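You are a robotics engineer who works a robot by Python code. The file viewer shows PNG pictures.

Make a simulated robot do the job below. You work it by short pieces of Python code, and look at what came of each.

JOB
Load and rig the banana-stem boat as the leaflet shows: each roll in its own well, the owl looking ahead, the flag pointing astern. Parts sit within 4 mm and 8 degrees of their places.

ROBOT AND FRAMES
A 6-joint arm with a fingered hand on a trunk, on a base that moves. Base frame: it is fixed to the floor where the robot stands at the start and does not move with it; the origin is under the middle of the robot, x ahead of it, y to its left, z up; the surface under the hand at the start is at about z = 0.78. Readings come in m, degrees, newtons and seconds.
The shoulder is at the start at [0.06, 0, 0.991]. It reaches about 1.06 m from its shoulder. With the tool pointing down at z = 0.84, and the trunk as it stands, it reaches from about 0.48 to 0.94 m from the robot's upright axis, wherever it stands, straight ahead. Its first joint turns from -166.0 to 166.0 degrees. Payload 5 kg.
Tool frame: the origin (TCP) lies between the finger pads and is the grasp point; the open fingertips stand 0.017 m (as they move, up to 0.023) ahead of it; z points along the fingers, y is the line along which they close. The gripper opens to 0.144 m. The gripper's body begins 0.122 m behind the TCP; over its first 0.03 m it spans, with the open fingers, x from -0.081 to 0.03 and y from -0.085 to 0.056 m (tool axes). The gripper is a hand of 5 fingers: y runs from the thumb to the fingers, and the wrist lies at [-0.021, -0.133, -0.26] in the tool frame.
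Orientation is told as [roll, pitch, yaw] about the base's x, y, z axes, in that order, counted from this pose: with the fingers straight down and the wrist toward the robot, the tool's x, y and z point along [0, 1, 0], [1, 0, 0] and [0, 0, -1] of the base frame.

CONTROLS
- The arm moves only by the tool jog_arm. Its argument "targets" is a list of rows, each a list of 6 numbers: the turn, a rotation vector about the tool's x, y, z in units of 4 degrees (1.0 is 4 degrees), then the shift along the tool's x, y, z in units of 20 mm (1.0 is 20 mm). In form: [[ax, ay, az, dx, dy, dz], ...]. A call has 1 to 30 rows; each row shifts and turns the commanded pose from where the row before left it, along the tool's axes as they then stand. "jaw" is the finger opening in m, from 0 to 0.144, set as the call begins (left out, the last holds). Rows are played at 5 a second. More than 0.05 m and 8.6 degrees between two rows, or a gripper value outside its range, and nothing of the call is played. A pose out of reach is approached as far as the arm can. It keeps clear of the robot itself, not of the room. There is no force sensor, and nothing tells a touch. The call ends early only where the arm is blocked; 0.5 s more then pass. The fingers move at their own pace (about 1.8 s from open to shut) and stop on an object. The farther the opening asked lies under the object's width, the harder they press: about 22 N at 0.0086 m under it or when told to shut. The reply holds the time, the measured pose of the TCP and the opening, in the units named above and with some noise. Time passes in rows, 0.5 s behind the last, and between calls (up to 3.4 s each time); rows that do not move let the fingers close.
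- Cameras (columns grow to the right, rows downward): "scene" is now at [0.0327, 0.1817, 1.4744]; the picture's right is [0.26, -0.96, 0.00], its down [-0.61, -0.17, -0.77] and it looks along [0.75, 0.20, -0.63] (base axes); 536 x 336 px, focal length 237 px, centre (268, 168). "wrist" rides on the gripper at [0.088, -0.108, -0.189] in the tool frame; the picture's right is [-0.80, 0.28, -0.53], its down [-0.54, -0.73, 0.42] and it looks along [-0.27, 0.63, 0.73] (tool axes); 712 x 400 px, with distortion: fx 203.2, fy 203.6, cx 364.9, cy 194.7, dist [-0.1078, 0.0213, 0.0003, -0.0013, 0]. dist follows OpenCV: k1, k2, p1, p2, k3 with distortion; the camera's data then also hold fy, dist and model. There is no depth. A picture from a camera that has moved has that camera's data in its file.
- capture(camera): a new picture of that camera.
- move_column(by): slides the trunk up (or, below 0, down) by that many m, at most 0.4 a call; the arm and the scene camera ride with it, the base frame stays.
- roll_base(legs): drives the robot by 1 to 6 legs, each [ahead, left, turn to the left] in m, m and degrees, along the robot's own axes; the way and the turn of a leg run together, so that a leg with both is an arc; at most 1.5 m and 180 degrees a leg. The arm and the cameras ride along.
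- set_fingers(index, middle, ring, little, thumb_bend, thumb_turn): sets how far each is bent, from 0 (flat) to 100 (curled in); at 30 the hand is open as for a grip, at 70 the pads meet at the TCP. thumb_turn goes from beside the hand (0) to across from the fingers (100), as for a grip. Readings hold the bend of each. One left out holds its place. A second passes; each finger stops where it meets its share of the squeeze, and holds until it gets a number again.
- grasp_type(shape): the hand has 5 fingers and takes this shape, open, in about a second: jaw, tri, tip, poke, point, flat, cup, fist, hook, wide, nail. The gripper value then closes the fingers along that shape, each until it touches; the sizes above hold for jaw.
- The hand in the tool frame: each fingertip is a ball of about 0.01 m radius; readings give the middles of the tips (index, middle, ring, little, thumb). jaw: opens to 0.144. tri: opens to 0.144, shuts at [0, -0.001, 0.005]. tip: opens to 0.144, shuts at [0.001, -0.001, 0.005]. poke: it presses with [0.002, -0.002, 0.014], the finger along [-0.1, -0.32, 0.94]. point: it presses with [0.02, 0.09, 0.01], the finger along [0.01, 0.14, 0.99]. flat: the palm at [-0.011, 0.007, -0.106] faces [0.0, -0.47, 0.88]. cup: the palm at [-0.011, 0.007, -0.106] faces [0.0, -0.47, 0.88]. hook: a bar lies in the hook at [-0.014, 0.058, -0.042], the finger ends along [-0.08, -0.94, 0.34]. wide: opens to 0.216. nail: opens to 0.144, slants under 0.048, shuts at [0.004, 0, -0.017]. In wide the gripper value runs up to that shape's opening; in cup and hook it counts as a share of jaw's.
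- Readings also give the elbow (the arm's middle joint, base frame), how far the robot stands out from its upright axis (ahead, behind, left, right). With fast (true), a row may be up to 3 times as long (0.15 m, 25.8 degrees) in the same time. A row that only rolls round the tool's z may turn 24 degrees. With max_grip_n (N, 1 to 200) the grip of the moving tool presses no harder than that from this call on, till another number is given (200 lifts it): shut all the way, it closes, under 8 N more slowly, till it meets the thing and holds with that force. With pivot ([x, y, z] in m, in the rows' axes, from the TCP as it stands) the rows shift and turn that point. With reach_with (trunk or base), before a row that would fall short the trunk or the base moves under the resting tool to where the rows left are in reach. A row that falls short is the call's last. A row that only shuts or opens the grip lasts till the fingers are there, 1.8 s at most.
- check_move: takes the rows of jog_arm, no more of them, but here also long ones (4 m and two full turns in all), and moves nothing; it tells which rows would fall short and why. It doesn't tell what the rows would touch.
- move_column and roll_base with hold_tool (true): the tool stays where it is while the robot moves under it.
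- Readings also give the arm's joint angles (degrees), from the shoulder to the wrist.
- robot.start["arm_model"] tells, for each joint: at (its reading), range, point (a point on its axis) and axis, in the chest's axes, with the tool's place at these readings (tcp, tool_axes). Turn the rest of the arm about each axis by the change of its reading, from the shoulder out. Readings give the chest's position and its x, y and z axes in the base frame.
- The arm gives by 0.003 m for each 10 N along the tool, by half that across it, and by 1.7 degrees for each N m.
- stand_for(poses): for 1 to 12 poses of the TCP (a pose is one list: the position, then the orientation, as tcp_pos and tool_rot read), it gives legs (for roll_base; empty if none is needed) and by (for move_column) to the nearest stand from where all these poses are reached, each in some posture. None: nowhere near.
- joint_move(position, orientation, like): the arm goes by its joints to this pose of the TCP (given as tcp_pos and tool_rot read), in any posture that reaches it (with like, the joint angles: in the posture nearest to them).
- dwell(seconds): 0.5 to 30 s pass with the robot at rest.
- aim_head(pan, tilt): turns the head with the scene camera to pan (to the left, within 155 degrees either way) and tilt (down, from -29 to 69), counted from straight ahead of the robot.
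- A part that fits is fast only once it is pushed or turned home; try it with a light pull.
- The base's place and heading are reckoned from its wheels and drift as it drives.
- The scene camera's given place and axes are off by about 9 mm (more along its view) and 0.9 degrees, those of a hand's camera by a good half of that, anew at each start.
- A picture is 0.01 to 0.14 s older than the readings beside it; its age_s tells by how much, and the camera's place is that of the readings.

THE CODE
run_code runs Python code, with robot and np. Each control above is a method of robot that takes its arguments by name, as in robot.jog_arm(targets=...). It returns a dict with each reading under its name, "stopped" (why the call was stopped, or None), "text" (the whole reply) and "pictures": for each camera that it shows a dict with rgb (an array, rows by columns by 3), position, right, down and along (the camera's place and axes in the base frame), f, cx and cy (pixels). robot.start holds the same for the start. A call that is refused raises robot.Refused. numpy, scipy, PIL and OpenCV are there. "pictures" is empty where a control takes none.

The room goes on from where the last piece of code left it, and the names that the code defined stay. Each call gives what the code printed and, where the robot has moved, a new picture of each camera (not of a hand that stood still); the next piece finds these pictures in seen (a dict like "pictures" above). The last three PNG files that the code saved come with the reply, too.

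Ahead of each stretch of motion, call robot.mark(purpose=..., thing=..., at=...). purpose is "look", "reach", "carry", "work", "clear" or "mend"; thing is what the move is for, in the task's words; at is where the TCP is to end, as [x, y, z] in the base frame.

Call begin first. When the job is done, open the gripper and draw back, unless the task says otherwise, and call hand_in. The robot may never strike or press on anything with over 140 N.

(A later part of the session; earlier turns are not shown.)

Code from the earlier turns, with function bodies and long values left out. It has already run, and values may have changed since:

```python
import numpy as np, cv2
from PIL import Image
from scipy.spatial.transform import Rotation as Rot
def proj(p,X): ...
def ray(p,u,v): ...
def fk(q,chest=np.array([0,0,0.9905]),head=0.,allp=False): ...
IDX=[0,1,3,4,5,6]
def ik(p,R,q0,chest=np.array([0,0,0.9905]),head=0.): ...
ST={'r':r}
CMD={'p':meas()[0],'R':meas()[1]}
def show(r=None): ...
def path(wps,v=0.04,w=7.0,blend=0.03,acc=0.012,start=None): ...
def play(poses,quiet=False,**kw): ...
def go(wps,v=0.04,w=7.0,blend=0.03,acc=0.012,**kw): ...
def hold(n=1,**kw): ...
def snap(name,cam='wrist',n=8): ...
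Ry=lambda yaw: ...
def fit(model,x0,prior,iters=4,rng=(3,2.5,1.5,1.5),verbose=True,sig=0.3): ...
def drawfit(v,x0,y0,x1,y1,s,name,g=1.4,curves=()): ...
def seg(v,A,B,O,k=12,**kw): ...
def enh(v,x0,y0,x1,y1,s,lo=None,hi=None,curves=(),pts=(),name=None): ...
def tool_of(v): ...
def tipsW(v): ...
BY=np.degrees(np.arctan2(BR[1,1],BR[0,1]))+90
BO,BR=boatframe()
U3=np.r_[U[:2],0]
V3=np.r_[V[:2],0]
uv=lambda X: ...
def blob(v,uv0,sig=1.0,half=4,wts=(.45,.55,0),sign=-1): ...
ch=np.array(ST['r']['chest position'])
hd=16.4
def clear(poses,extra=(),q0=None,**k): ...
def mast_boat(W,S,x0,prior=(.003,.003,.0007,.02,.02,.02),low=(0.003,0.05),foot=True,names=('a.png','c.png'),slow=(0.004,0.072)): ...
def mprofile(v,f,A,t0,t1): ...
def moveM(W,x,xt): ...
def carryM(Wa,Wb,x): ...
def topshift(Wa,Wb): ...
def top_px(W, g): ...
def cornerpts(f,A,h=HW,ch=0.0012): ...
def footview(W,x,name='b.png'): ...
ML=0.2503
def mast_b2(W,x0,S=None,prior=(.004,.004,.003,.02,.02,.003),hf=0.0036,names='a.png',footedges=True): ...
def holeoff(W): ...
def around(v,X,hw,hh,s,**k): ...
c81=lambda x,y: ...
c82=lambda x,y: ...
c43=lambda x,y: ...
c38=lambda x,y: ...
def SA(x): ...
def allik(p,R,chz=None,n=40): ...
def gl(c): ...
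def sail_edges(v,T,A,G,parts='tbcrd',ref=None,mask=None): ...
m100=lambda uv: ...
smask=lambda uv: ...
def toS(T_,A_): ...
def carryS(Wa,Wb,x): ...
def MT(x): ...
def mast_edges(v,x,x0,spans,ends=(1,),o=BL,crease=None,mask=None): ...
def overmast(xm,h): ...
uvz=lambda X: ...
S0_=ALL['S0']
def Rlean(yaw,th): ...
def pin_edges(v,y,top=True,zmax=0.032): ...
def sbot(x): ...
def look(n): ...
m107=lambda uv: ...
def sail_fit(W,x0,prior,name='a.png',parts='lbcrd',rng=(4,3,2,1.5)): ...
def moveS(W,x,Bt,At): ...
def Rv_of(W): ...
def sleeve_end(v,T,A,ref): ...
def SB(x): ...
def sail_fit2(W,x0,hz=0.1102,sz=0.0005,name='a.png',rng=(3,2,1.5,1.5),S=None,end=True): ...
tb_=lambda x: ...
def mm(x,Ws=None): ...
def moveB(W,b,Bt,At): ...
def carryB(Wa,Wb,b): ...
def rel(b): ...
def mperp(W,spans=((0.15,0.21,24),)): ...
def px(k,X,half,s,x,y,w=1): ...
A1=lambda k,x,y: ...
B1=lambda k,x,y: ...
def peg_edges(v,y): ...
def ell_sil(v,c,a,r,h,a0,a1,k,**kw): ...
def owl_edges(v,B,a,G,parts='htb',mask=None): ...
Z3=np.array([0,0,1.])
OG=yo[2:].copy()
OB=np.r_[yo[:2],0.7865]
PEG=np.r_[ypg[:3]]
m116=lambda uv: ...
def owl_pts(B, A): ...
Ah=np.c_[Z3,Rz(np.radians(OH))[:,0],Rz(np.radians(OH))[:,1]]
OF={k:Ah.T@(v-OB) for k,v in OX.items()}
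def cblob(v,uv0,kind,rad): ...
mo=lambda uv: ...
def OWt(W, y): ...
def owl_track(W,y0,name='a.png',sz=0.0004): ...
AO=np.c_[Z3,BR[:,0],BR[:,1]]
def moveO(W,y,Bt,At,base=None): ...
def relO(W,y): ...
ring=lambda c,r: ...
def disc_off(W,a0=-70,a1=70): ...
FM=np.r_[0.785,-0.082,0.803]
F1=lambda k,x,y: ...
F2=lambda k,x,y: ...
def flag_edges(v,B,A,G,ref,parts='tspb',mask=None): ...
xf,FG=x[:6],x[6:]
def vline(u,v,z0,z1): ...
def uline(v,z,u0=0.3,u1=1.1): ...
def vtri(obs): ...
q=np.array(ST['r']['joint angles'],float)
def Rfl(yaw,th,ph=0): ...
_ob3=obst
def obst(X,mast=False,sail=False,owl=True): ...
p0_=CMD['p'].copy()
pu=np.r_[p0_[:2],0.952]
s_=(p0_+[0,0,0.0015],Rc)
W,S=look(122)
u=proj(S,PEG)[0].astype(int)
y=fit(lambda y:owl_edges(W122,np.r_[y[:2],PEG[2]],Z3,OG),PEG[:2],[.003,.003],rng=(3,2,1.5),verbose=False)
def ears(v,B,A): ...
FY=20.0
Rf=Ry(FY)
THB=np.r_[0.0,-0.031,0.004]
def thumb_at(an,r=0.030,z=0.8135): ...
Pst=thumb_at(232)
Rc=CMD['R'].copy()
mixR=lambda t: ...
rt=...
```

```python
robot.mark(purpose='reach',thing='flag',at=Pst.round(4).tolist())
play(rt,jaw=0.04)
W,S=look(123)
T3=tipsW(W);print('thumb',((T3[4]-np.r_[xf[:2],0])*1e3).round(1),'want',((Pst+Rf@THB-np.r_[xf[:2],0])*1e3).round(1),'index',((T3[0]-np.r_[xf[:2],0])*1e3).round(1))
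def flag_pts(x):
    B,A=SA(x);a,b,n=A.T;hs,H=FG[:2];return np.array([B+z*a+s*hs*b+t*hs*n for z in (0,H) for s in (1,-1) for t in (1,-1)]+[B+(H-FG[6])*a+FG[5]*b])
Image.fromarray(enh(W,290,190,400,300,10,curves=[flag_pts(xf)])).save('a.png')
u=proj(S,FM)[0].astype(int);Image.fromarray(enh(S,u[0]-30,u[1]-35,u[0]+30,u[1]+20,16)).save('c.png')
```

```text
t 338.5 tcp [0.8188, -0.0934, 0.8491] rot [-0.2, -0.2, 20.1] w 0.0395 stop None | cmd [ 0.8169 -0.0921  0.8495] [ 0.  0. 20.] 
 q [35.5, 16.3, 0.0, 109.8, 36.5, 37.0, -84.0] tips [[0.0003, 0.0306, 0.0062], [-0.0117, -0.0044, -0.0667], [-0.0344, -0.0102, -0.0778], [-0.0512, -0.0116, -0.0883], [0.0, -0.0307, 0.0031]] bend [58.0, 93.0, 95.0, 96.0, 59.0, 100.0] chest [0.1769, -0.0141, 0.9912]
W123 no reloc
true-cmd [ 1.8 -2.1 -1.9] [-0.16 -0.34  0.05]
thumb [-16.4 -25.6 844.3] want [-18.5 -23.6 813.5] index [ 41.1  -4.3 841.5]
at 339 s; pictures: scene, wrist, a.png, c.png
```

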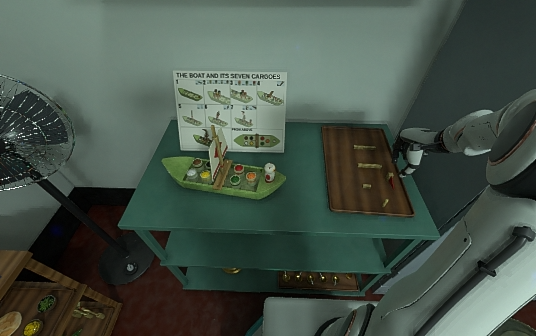

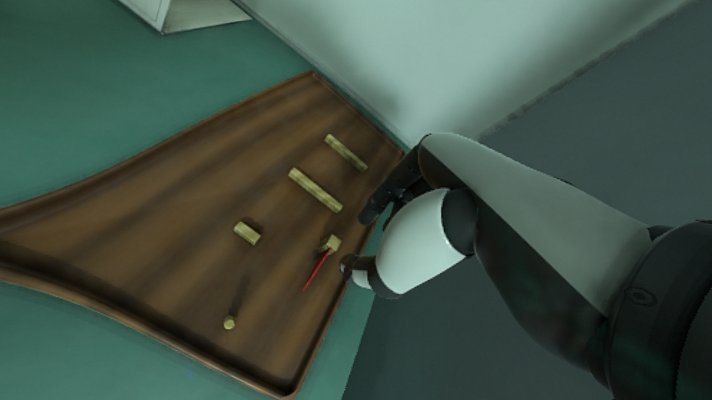

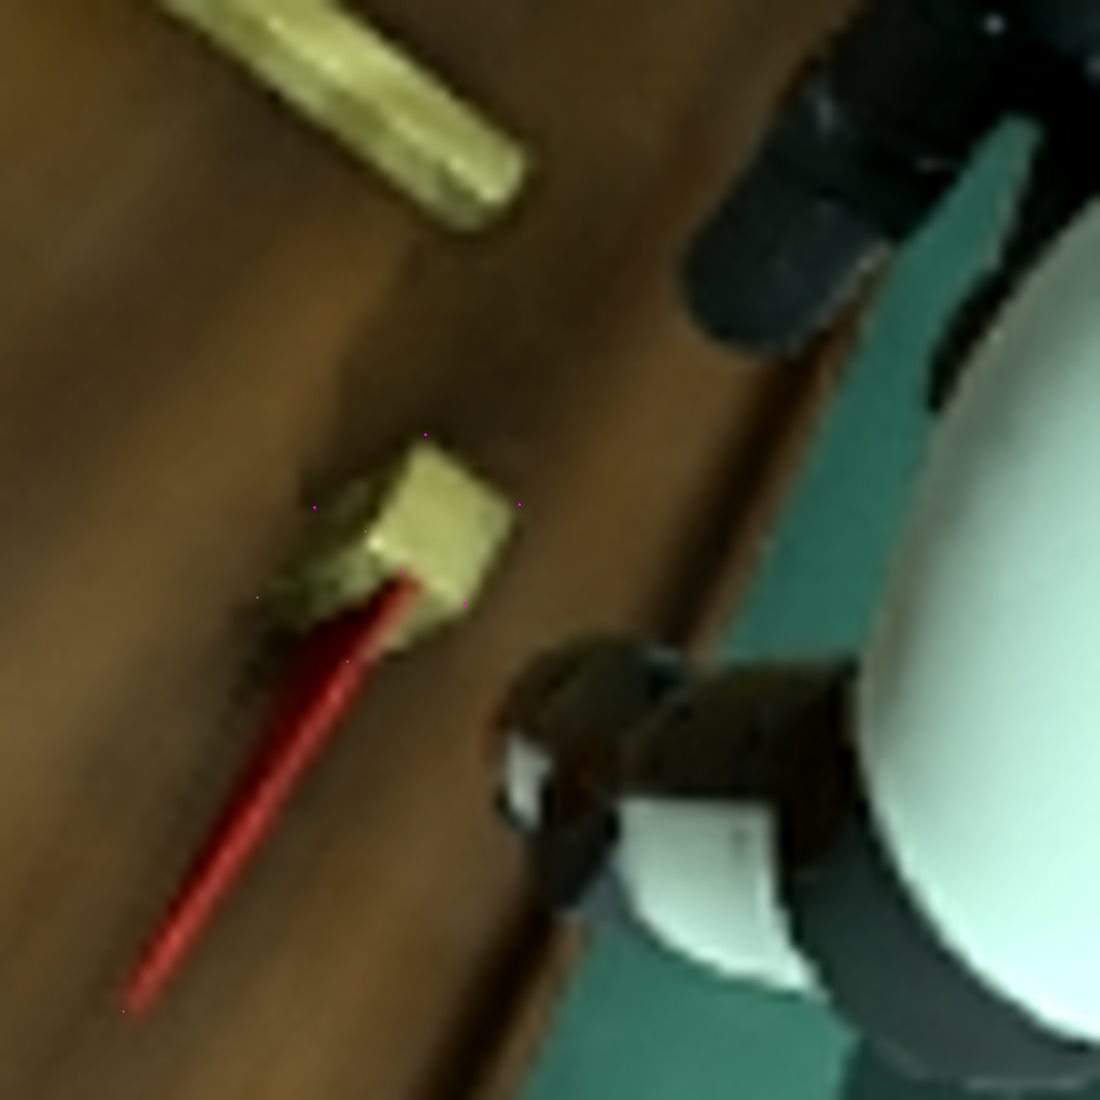

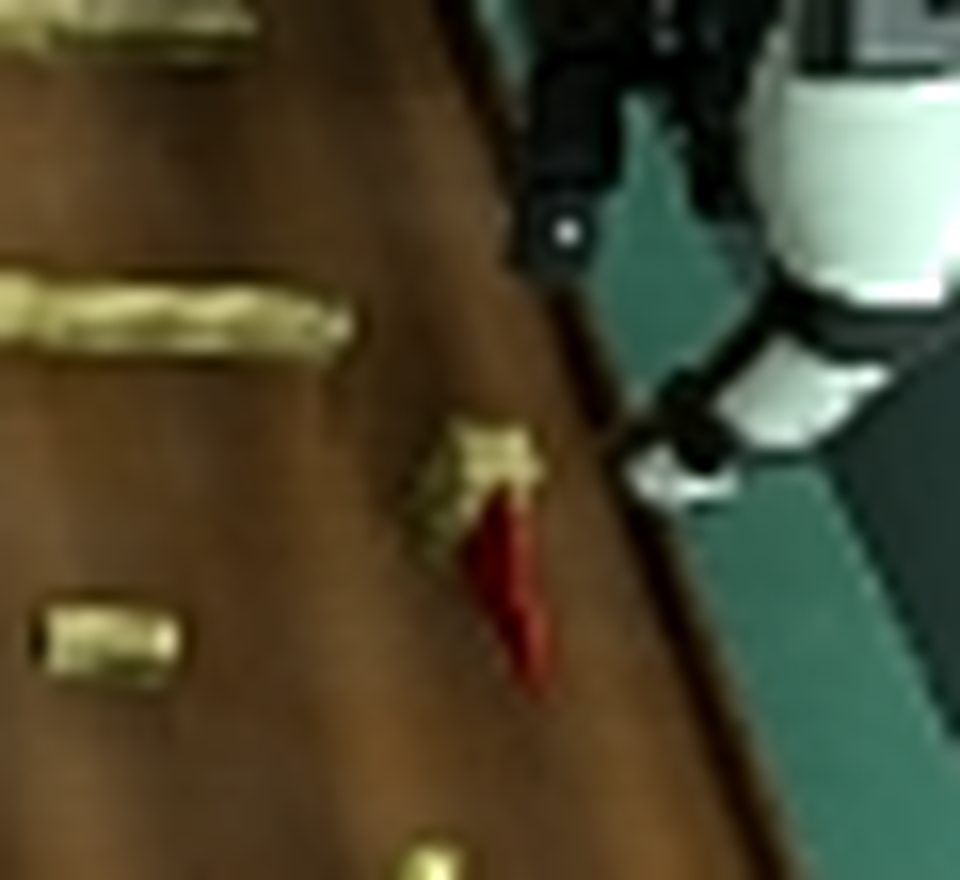

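```python
off=np.r_[-0.0015,0.0015,0.001]
tA=lambda an:thumb_at(an)+off
robot.mark(purpose='work',thing='flag',at=tA(195).round(4).tolist())
go([(tA(232),Rf,0.01)]+[(tA(a),Rf,0.004) for a in (222,213,204,195)],v=0.01,acc=0.004,blend=0.004)
W,S=look(124)
x0=xf.copy();x0[5]=np.radians(174.5)
Image.fromarray(enh(W,280,190,400,300,10,curves=[flag_pts(x0)])).save('a.png')
u=proj(S,FM)[0].astype(int);Image.fromarray(enh(S,u[0]-30,u[1]-35,u[0]+30,u[1]+20,16)).save('c.png')
```

```text
t 341.0 tcp [0.8077, -0.0772, 0.8197] rot [-0.4, -0.2, 19.9] w 0.0395 stop None | cmd [ 0.8049 -0.0748  0.8185] [ 0.  0. 20.] 
 q [34.1, 16.7, 0.0, 114.1, 43.7, 32.3, -88.6] tips [[0.0003, 0.0306, 0.0062], [-0.0117, -0.0044, -0.0667], [-0.0344, -0.0102, -0.0778], [-0.0512, -0.0116, -0.0883], [0.0, -0.0307, 0.0031]] bend [58.0, 93.0, 95.0, 96.0, 59.0, 100.0] chest [0.177, -0.0141, 0.9912]
W124 no reloc
true-cmd [ 2.3 -3.1 -0.2] [-0.09 -0.38  0.08]
at 341 s; pictures: scene, wrist, a.png, c.png
```

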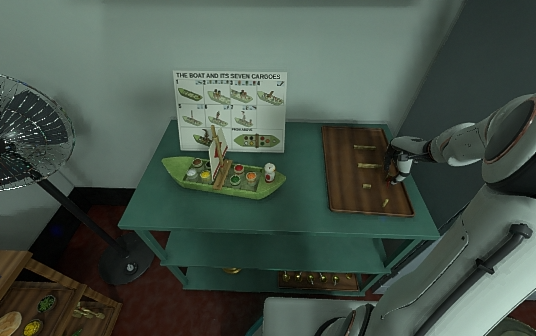

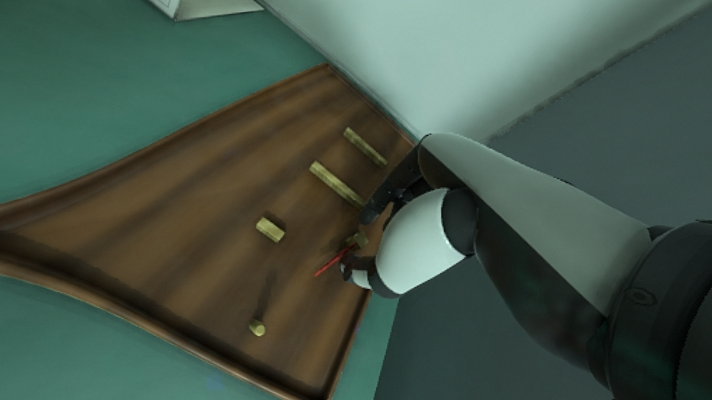

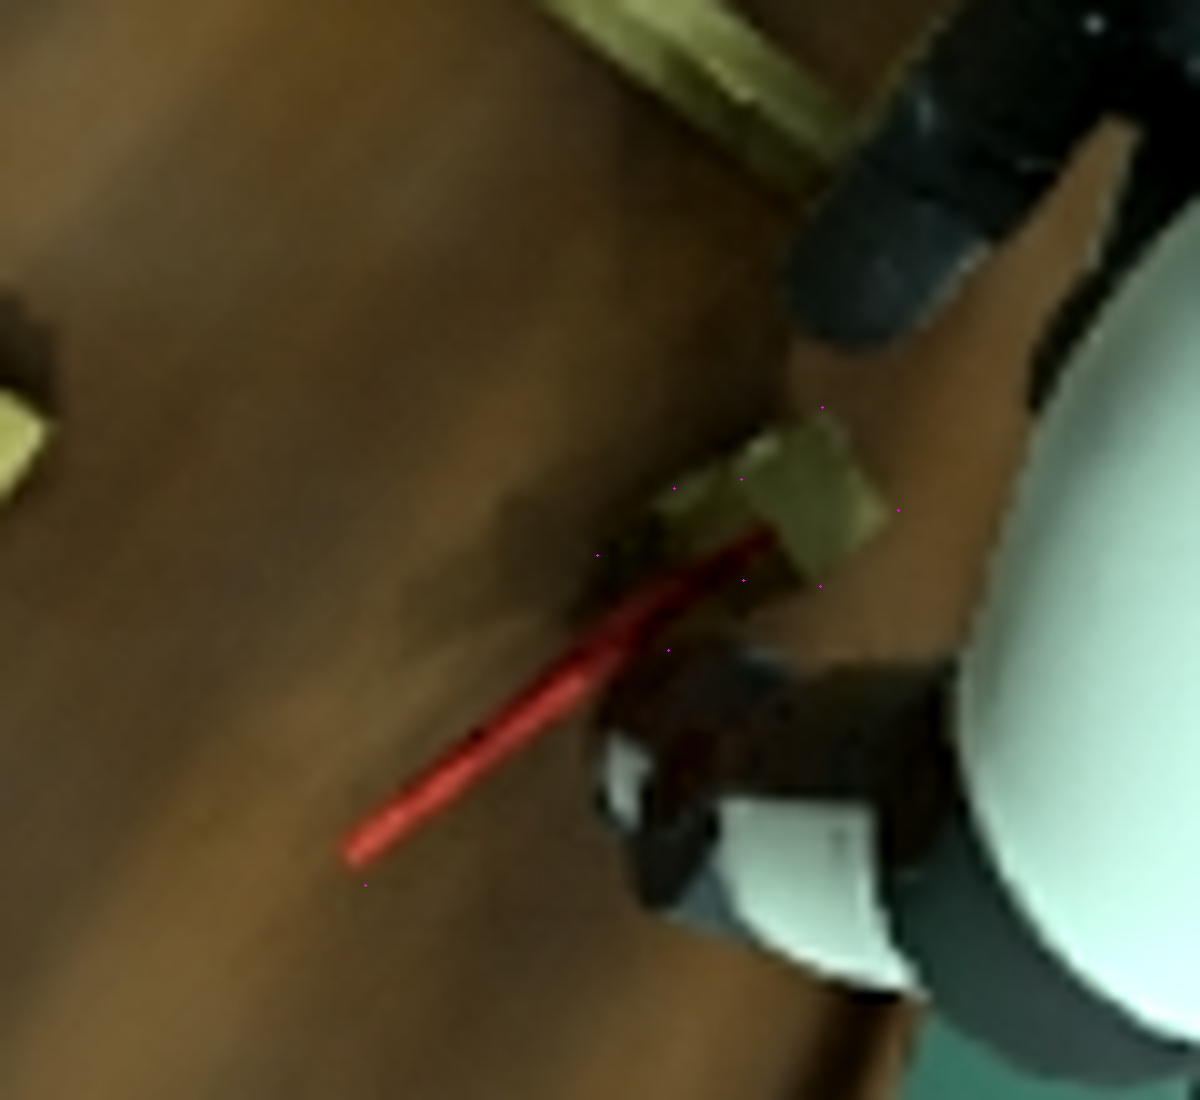

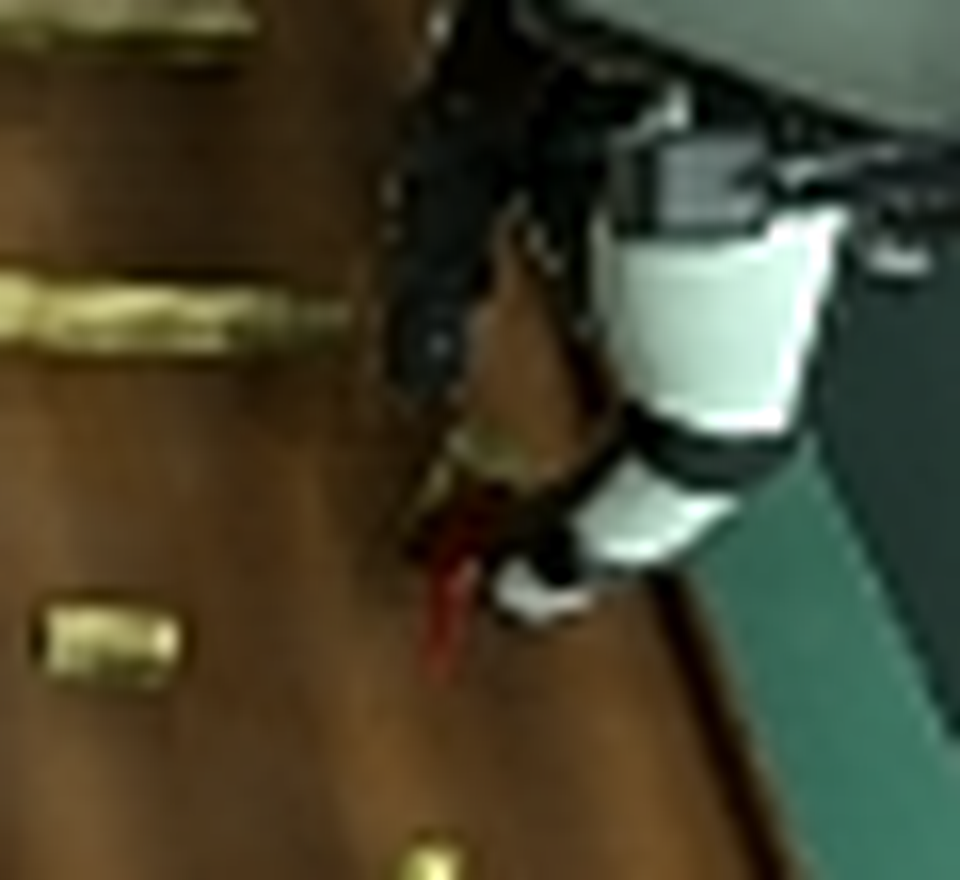

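```python
off=np.r_[-0.002,0.0025,0.001]
robot.mark(purpose='work',thing='flag',at=tA(133).round(4).tolist())
sw=path([(tA(a),Rf,0.005) for a in (185,175,165,155,145,139,133.5)],v=0.005,acc=0.003,blend=0.003)
Pf=np.r_[xf[:2],0.8147]+np.r_[-0.002,0.001,0.0005]
sw+=path([(tA(133.5)-0.008*Rf[:,1],Rf),(Pf,Rf)],v=0.009,acc=0.003,blend=0.006,start=sw[-1])
print(len(sw));n1=len(sw)
play(sw)
robot.mark(purpose='reach',thing='flag',at=Pf.round(4).tolist())
W,S=look(125)
x0=xf.copy();x0[5]=np.radians(110)
Image.fromarray(enh(W,295,185,395,285,11,curves=[flag_pts(x0)])).save('a.png')
u=proj(S,FM)[0].astype(int);Image.fromarray(enh(S,u[0]-30,u[1]-35,u[0]+30,u[1]+20,16)).save('c.png')
```

```text
15
t 344.4 tcp [0.8056, -0.0801, 0.8177] rot [-0.3, -0.2, 19.9] w 0.0395 stop None | cmd [ 0.8042 -0.0781  0.8152] [ 0.  0. 20.] 
 q [34.4, 17.0, 0.0, 114.2, 44.4, 32.3, -89.5] tips [[0.0003, 0.0306, 0.0062], [-0.0117, -0.0044, -0.0667], [-0.0344, -0.0102, -0.0778], [-0.0512, -0.0116, -0.0883], [0.0, -0.0307, 0.0031]] bend [58.0, 93.0, 95.0, 96.0, 59.0, 100.0] chest [0.177, -0.0141, 0.9912]
W125 no reloc
true-cmd [ 2.5 -1.4  0.4] [-0.16 -0.44  0.14]
at 344 s; pictures: scene, wrist, a.png, c.png
```

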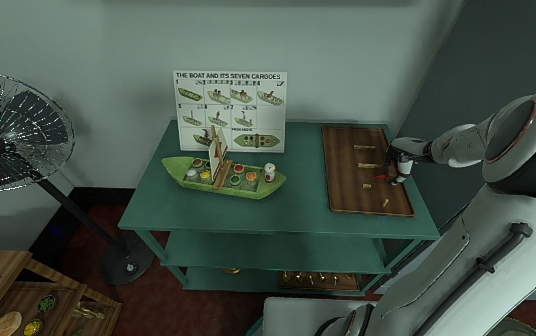

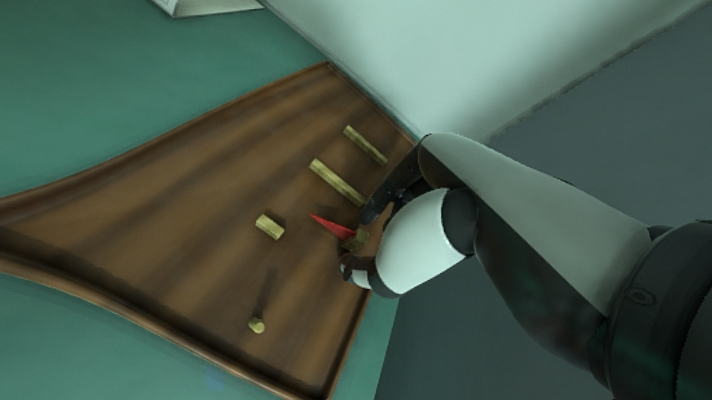

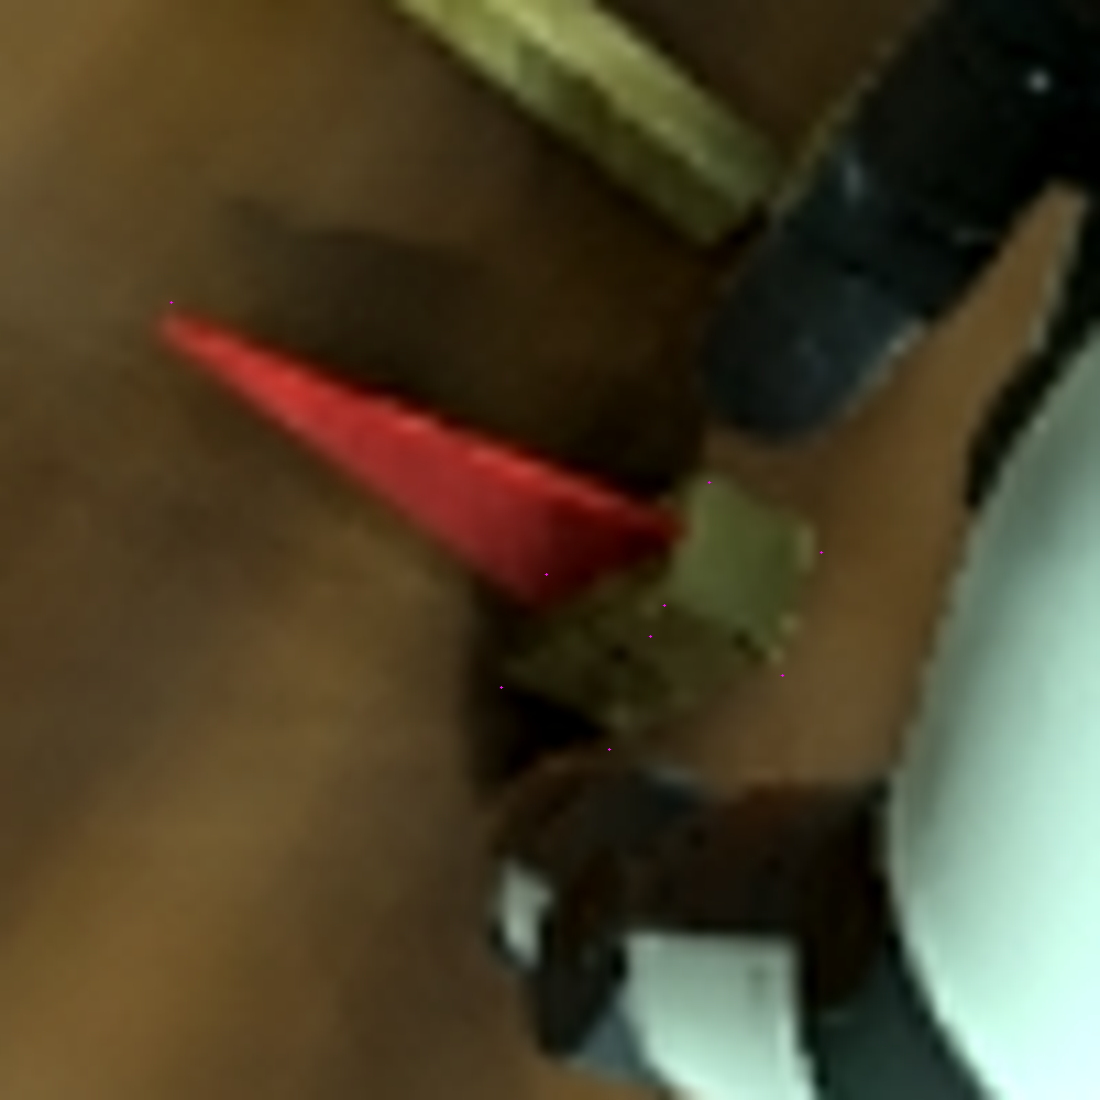

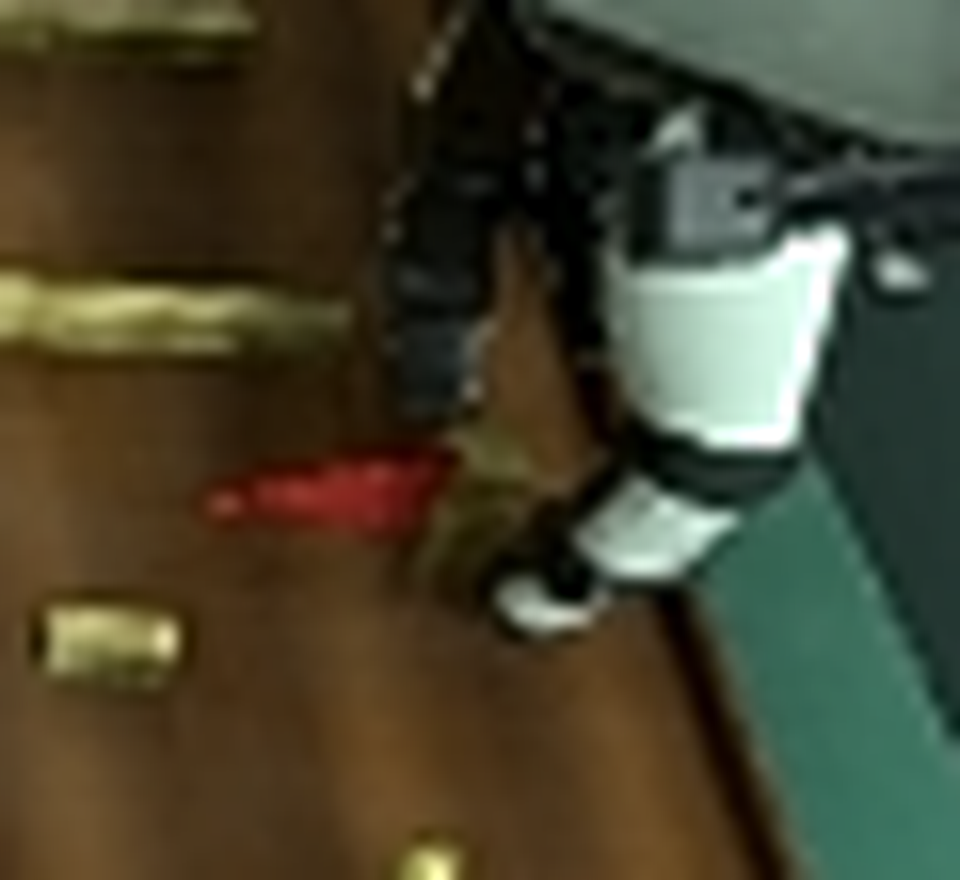

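```python
GL={'wts':(-.3,1,0),'pol':-1,'thr':2.5}
def flag_hand(v,B,A,G=None,thumb=True):
    G=FG if G is None else G
    a,b,n=A.T;hs,H,th,r0,r1,PL,td=G;T=B+H*a;sn=np.sign((v['position']-B)@n);P=lambda d,y,z:T-d*a+y*b+z*n
    R_={'wts':(1,-1,0),'pol':-1,'thr':4};L=lambda d0,t,z:P(d0+(td-d0)*t,hs+(PL-hs)*t,z);C={'pol':0,'thr':2.5}
    out=[seg(v,L(r0,.1,-sn*th),L(r0,.9,-sn*th),-sn*n,18,o=R_),seg(v,L(r1,.08,sn*th),L(r1,.85,sn*th),-a,18,o=R_),seg(v,P(.003,hs,sn*th),P(r1-.003,hs,sn*th),-b,9,o=R_)]
    out+=[seg(v,P(0,-.7*hs,s*hs),P(0,.7*hs,s*hs),s*n,7,o=C) for s in (1,-1)]+[seg(v,P(0,-hs,-.7*hs),P(0,-hs,.7*hs),-b,7,o=C)]
    if not thumb: out+=[seg(v,P(.002,-hs,sn*hs),P(H-.004,-hs,sn*hs),-b,12,o=C),seg(v,P(H,-.7*hs,sn*hs),P(H,.7*hs,sn*hs),-a,6,o=C)]
    # the pennant's point
    out.append(seg(v,P(td,PL-.001,-th/2),P(td,PL-.001,th/2),b,2,o=R_))
    return out
x0=xf.copy();x0[5]=np.radians(112)
y=fit(lambda y:flag_hand(W125,*SA(y),thumb=False),x0,[.003,.003,1e-5,1e-5,1e-5,.05],rng=(3,2,1.5,1.5));xf125=y
p_,R_=tool_of(W125);print((R_.T@(y[:3]-p_)*1e3).round(2),np.degrees(y[5]),((y-xf)[:2]*1e3).round(2))
drawfit(W125,305,205,378,260,17,'a.png',g=2.2)
# the same edges on the earlier view, where the flag stood as measured
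y=fit(lambda y:flag_edges(W123,*SA(y),FG,SA(xf)),xf,[.003,.003,1e-5,1e-5,1e-5,.05],rng=(2,1.5,1.5));print(((y-xf)[:2]*1e3).round(2),np.degrees(y[5]-xf[5]))
```

```text
fit [ 0.807  -0.0776  0.7854  0.     -0.      1.981 ] sd*1e3 [0.14 0.15 0.01 0.01 0.01 3.53] n 82 mad px 0.22
[ 1.79  0.74 30.21] 113.50431423515958 [0.79 1.46]
fit [ 0.8052 -0.0796  0.7854  0.     -0.     -2.8955] sd*1e3 [0.13 0.1  0.01 0.01 0.01 3.33] n 55 mad px 0.13
[-1.05 -0.49] 0.7445117800570192
at 344 s; pictures: a.png
```

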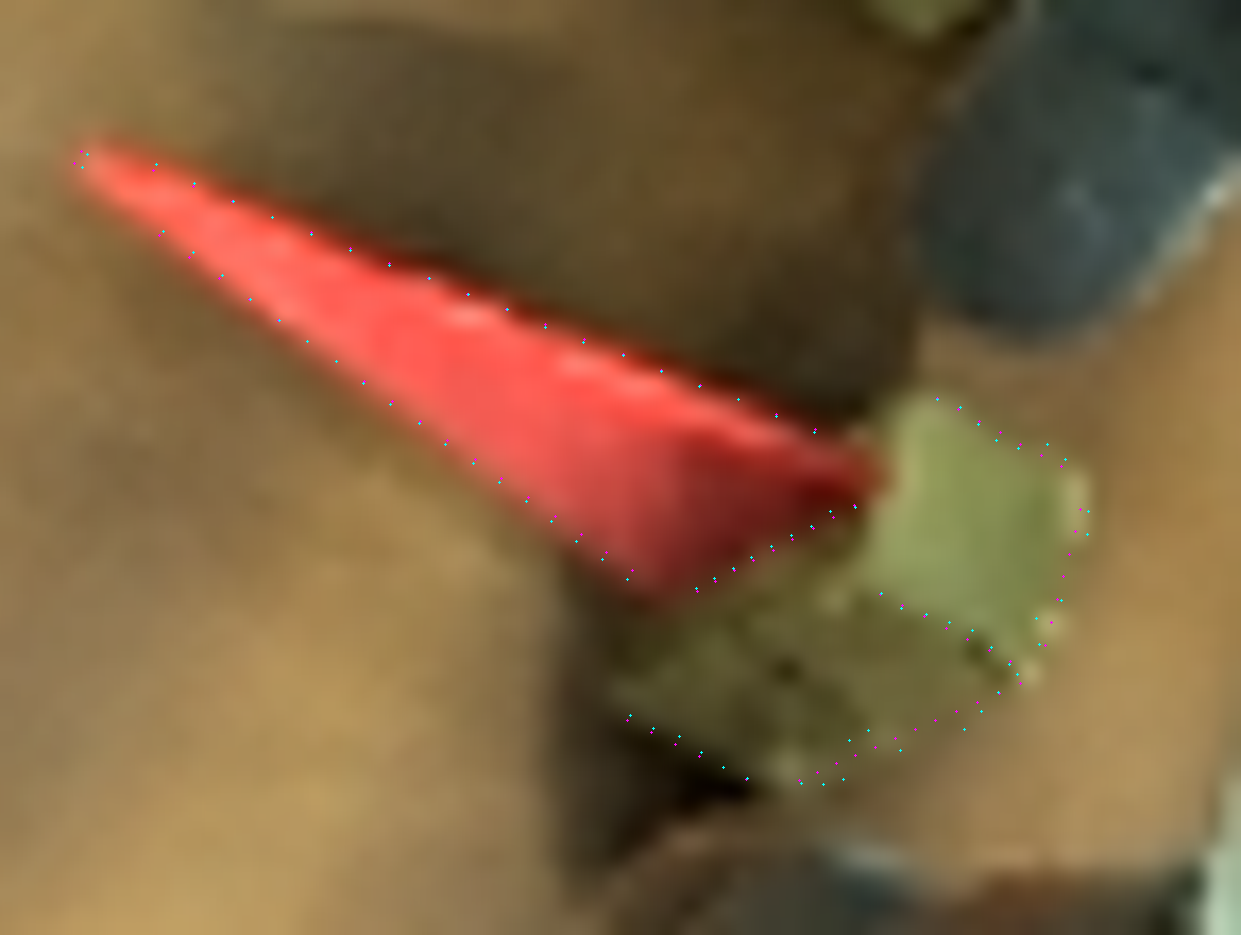

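```python
Rg=Ry(23.3);Pg=CMD['p']+Rf@np.r_[0.0015,0.0006,0.0015]
robot.mark(purpose='reach',thing='flag',at=Pg.round(4).tolist())
play([((CMD['p']+Pg)/2,Ry(21.7)),(Pg,Rg)],jaw=0.026)
W126a=snap('W126a')
y=fit(lambda y:flag_hand(W126a,*SA(y),thumb=False),xf125,[.003,.003,1e-5,1e-5,1e-5,.05],rng=(3,2,1.5,1.5),verbose=False);xf126=y
p_,R_=tool_of(W126a);c_=R_.T@(y[:3]-p_);print((c_*1e3).round(2),np.degrees(y[5]),p_)
drawfit(W126a,305,205,378,260,17,'b.png',g=2.2)
assert np.abs(c_[:2]).max()<0.002
hold(1,jaw=0.0,max_grip_n=9)
W,S=look(126)
print((np.array(ST['r']['fingertips'])[[0,4]]*1e3).round(1))
Image.fromarray(enh(W,305,205,378,260,17)).save('a.png')
```

```text
t 345.3 tcp [0.8063, -0.078, 0.816] rot [-0.1, -0.2, 23.2] w 0.0269 stop None | cmd [ 0.8043 -0.0765  0.8137] [ 0.   0.  23.3] 
 q [34.8, 17.8, 0.0, 113.2, 43.9, 34.9, -93.2] tips [[0.0013, 0.022, 0.0062], [-0.0135, -0.0047, -0.0671], [-0.0349, -0.0098, -0.0785], [-0.0523, -0.0119, -0.0883], [0.0001, -0.0247, 0.0042]] bend [63.0, 93.0, 95.0, 96.0, 62.0, 100.0] chest [0.1769, -0.0141, 0.9913]
[ 0.04 -0.17 28.28] 112.74859034784215 [ 0.8056 -0.0772  0.8137]
t 346.8 tcp [0.8064, -0.0783, 0.8161] rot [-0.3, -0.1, 23.2] w 0.0128 stop None | cmd [ 0.8043 -0.0765  0.8137] [ 0.   0.  23.3] 
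 q [34.8, 17.8, 0.0, 113.2, 43.9, 34.9, -93.2] tips [[0.0017, 0.0142, 0.0044], [-0.0125, -0.0051, -0.0749], [-0.0345, -0.0098, -0.0856], [-0.0507, -0.0102, -0.0944], [0.0, -0.0168, 0.0042]] bend [68.0, 97.0, 98.0, 100.0, 66.0, 100.0] chest [0.177, -0.0142, 0.9912]
W126 no reloc
true-cmd [ 1.5 -0.9  0. ] [-0.16 -0.19  0.04]
[[  1.7  14.2   4.4]
 [  0.  -16.8   4.2]]
at 347 s; pictures: scene, wrist, b.png, a.png
```

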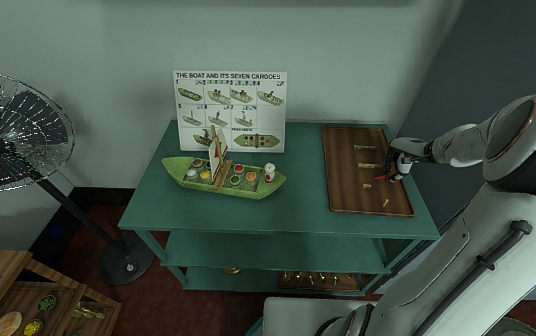

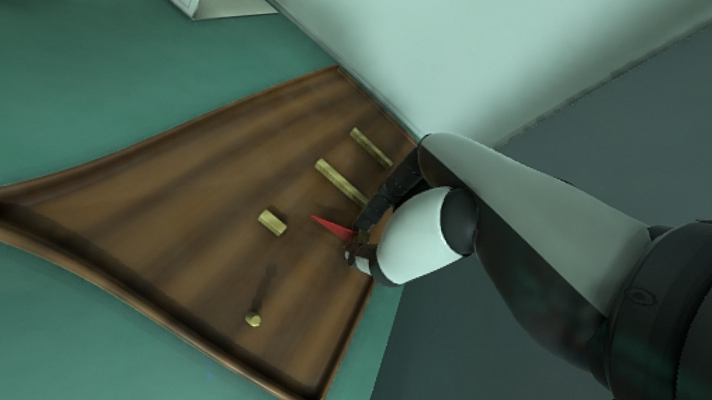

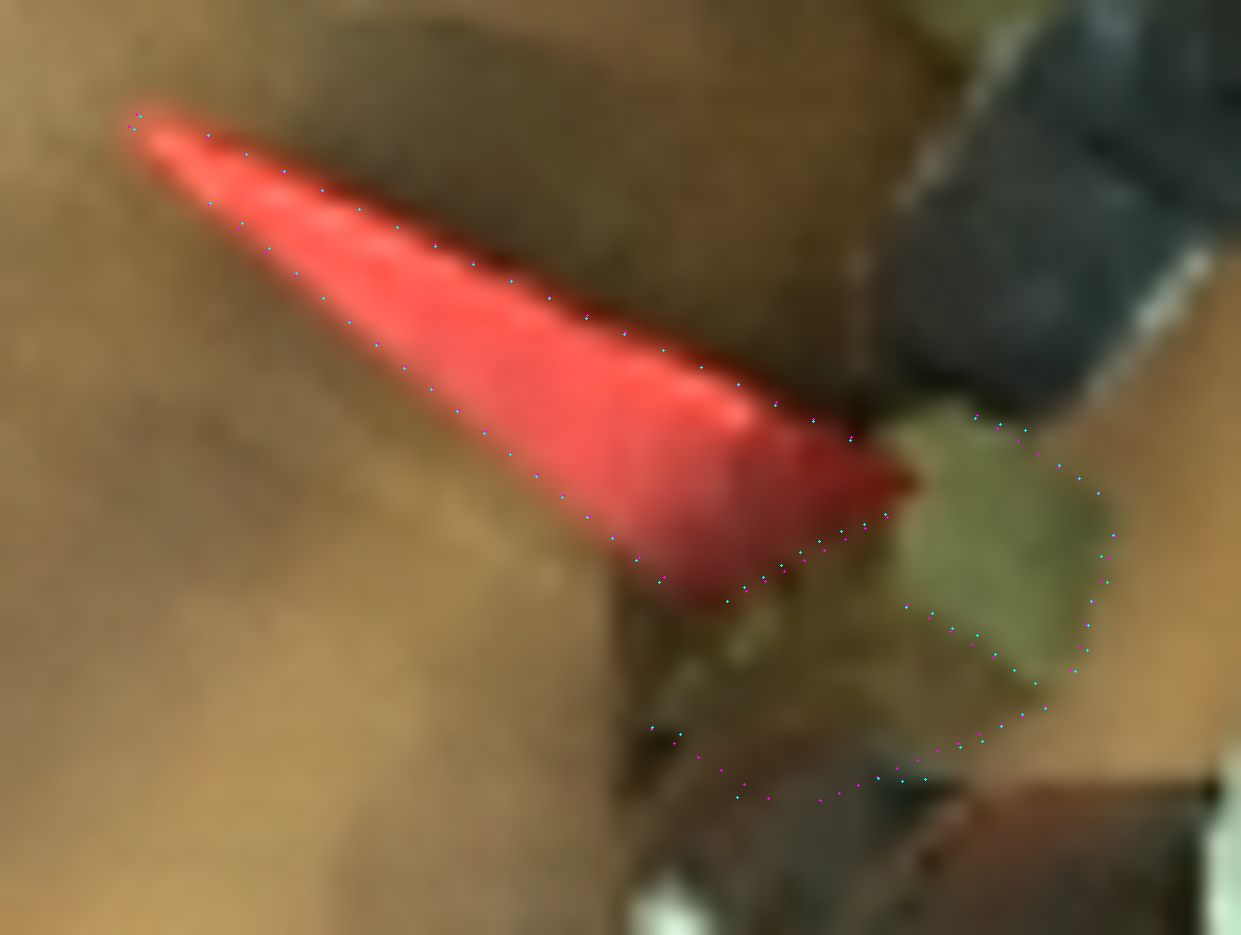

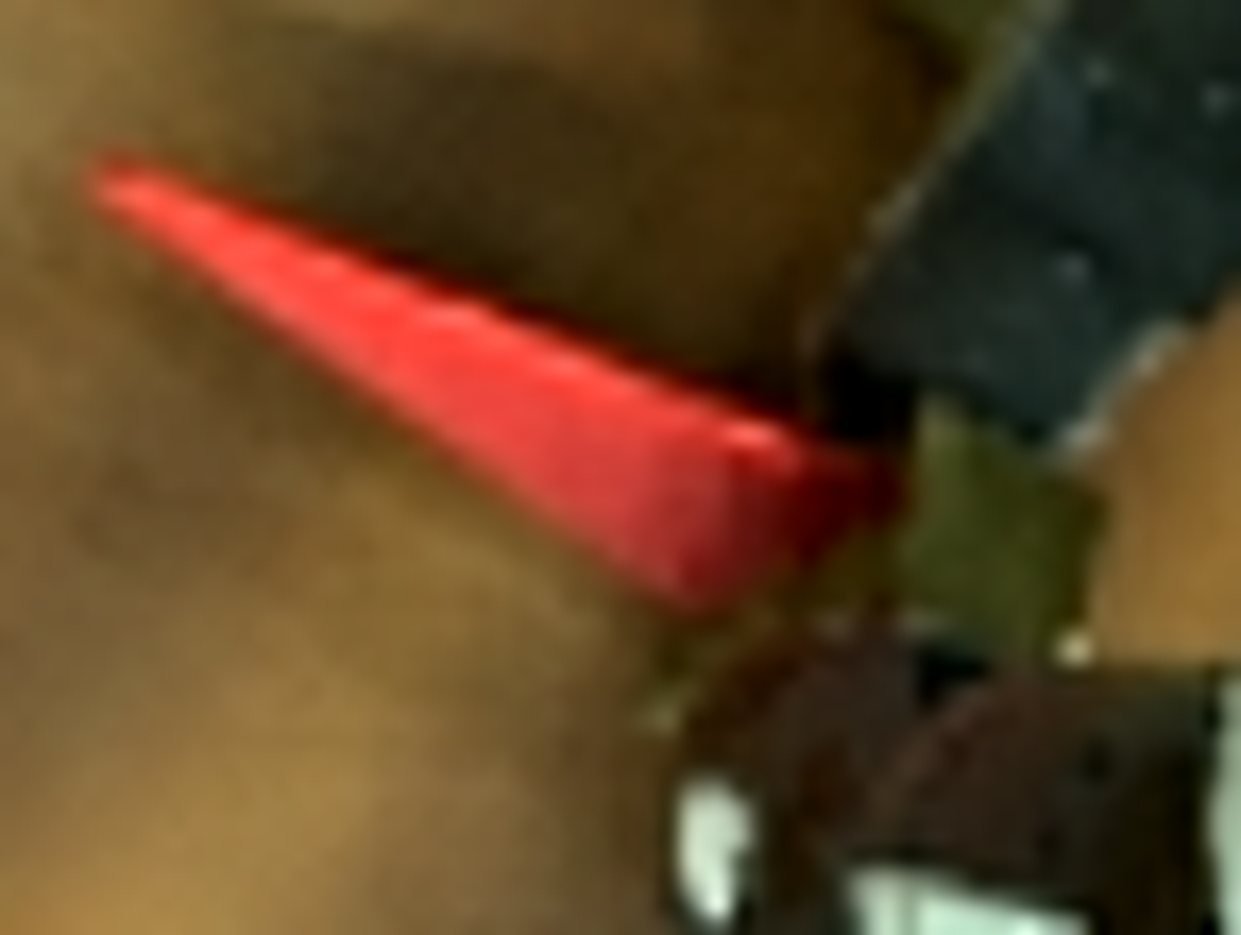

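```python
x=fit(lambda x:flag_hand(W125,*SA(np.r_[x[0:2],xf[2],0,0,x[2]]),np.r_[FG[:3],x[6:]],thumb=False)+flag_hand(W126a,*SA(np.r_[x[3:5],xf[2],0,0,x[5]]),np.r_[FG[:3],x[6:]],thumb=False)[:6]+flag_hand(W126a,*SA(np.r_[x[3:5],xf[2],0,0,x[5]]),np.r_[FG[:3],x[6:]],thumb=False)[-1:],np.r_[xf125[[0,1,5]],xf126[[0,1,5]],FG[3:]],[.002,.002,.02]*2+[.0007,.001,.001,.0005],rng=(1.5,1.5,1.5))
FG2=np.r_[FG[:3],x[6:]];print((FG2*1e3).round(2),np.degrees(x[[2,5]]));xf126=np.r_[x[3:5],xf[2],0,0,x[5]]
FA0=np.array([[0,1,0],[0,0,-1],[-1,0,0.]])  # up, pennant, normal in tool axes
def FT(W,y):
    p,R=tool_of(W);return p+R@y[:3],R@Rot.from_rotvec(y[3:6]).as_matrix()@FA0
p_,R_=tool_of(W126a);B_,A_=SA(xf126);yf0=np.r_[R_.T@(B_-p_),Rot.from_matrix(R_.T@A_@FA0.T).as_rotvec()];print((yf0[:3]*1e3).round(2),np.degrees(yf0[3:]).round(2))
def flag_track(W,y0,name='a.png',sz=0.0003,rng=(3,2,1.5,1.5)):
    def m(y):
        E=flag_hand(W,*FT(W,y),FG2);return E[:3]+[e for e in E[3:5] if proj(W,e['P'])[:,1].mean()<238]+E[5:]
    y=fit(m,y0,[.002,.001,sz,.04,.04,.1],iters=len(rng),rng=rng,verbose=False)
    B,A=FT(W,y);p,R=tool_of(W)
    print(W['name'],'end in tool',(y[:3]*1e3).round(2),'top',(R.T@(B+FG[1]*A[:,0]-p)*1e3).round(2),'turn',np.degrees(y[3:]).round(2),'sd',(fit.sd[:2]*1e3).round(2),np.degrees(fit.sd[3:]).round(1))
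    if name: drawfit(W,305,205,378,260,17,name,g=1.6)
    return y
ya=flag_track(W126a,yf0,None);yf126=flag_track(W126,yf0+[0,0,0,0,0,-.05])
AF=np.c_[Z3,-BR[:,0],np.cross(Z3,-BR[:,0])]
xm=np.r_[-0.0007,0.0005,0,0,0,0];MTOP=MT(xm)[0]+ML*MT(xm)[1][:,0]
x_=fit(lambda x:mast_edges(W115,x,xm,((0.228,0.247,12),))+sum([mast_edges(v,x,xm,((0.215,0.247,14),)) for v in (W118,W119,W120,W121,W122)],[]),xm,[.004,.004,.001,.05,.0001,.0001],rng=(3,2,1.5,1.5));print((x_*1e3).round(2))
u=proj(W121,MTOP)[0].astype(int);drawfit(W121,u[0]-45,u[1]-12,u[0]+15,u[1]+45,16,'b.png',g=1.1)
```

```text
fit [ 0.8071 -0.0776  1.9784  0.8057 -0.0771  1.9668 -0.0004  0.0287  0.0606  0.0129] sd*1e3 [0.13 0.12 5.07 0.13 0.12 5.27 0.3  0.31 0.19 0.47] n 149 mad px 0.12
[ 7.2  34.9   0.97 -0.35 28.7  60.59 12.85] [113.3528 112.6905]
[ 0.17  0.06 28.28] [0.09 0.22 0.7 ]
W126a end in tool [ 0.31  0.16 28.25] top [ 0.01  0.08 -6.64] turn [-0.12  0.48  0.53] sd [0.46 0.24] [0.4 0.9 0.5]
W126 end in tool [ 0.58  0.16 28.36] top [ 0.62 -0.13 -6.53] turn [-0.48 -0.09 -3.14] sd [0.45 0.24] [0.4 0.9 0.5]
fit [-0.0007  0.0004  0.0003 -0.0966  0.      0.    ] sd*1e3 [ 0.12  0.06  0.08 12.18  0.1   0.1 ] n 208 mad px 0.14
[ -0.71   0.44   0.29 -96.59   0.     0.01]
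at 347 s; pictures: a.png, b.png
```

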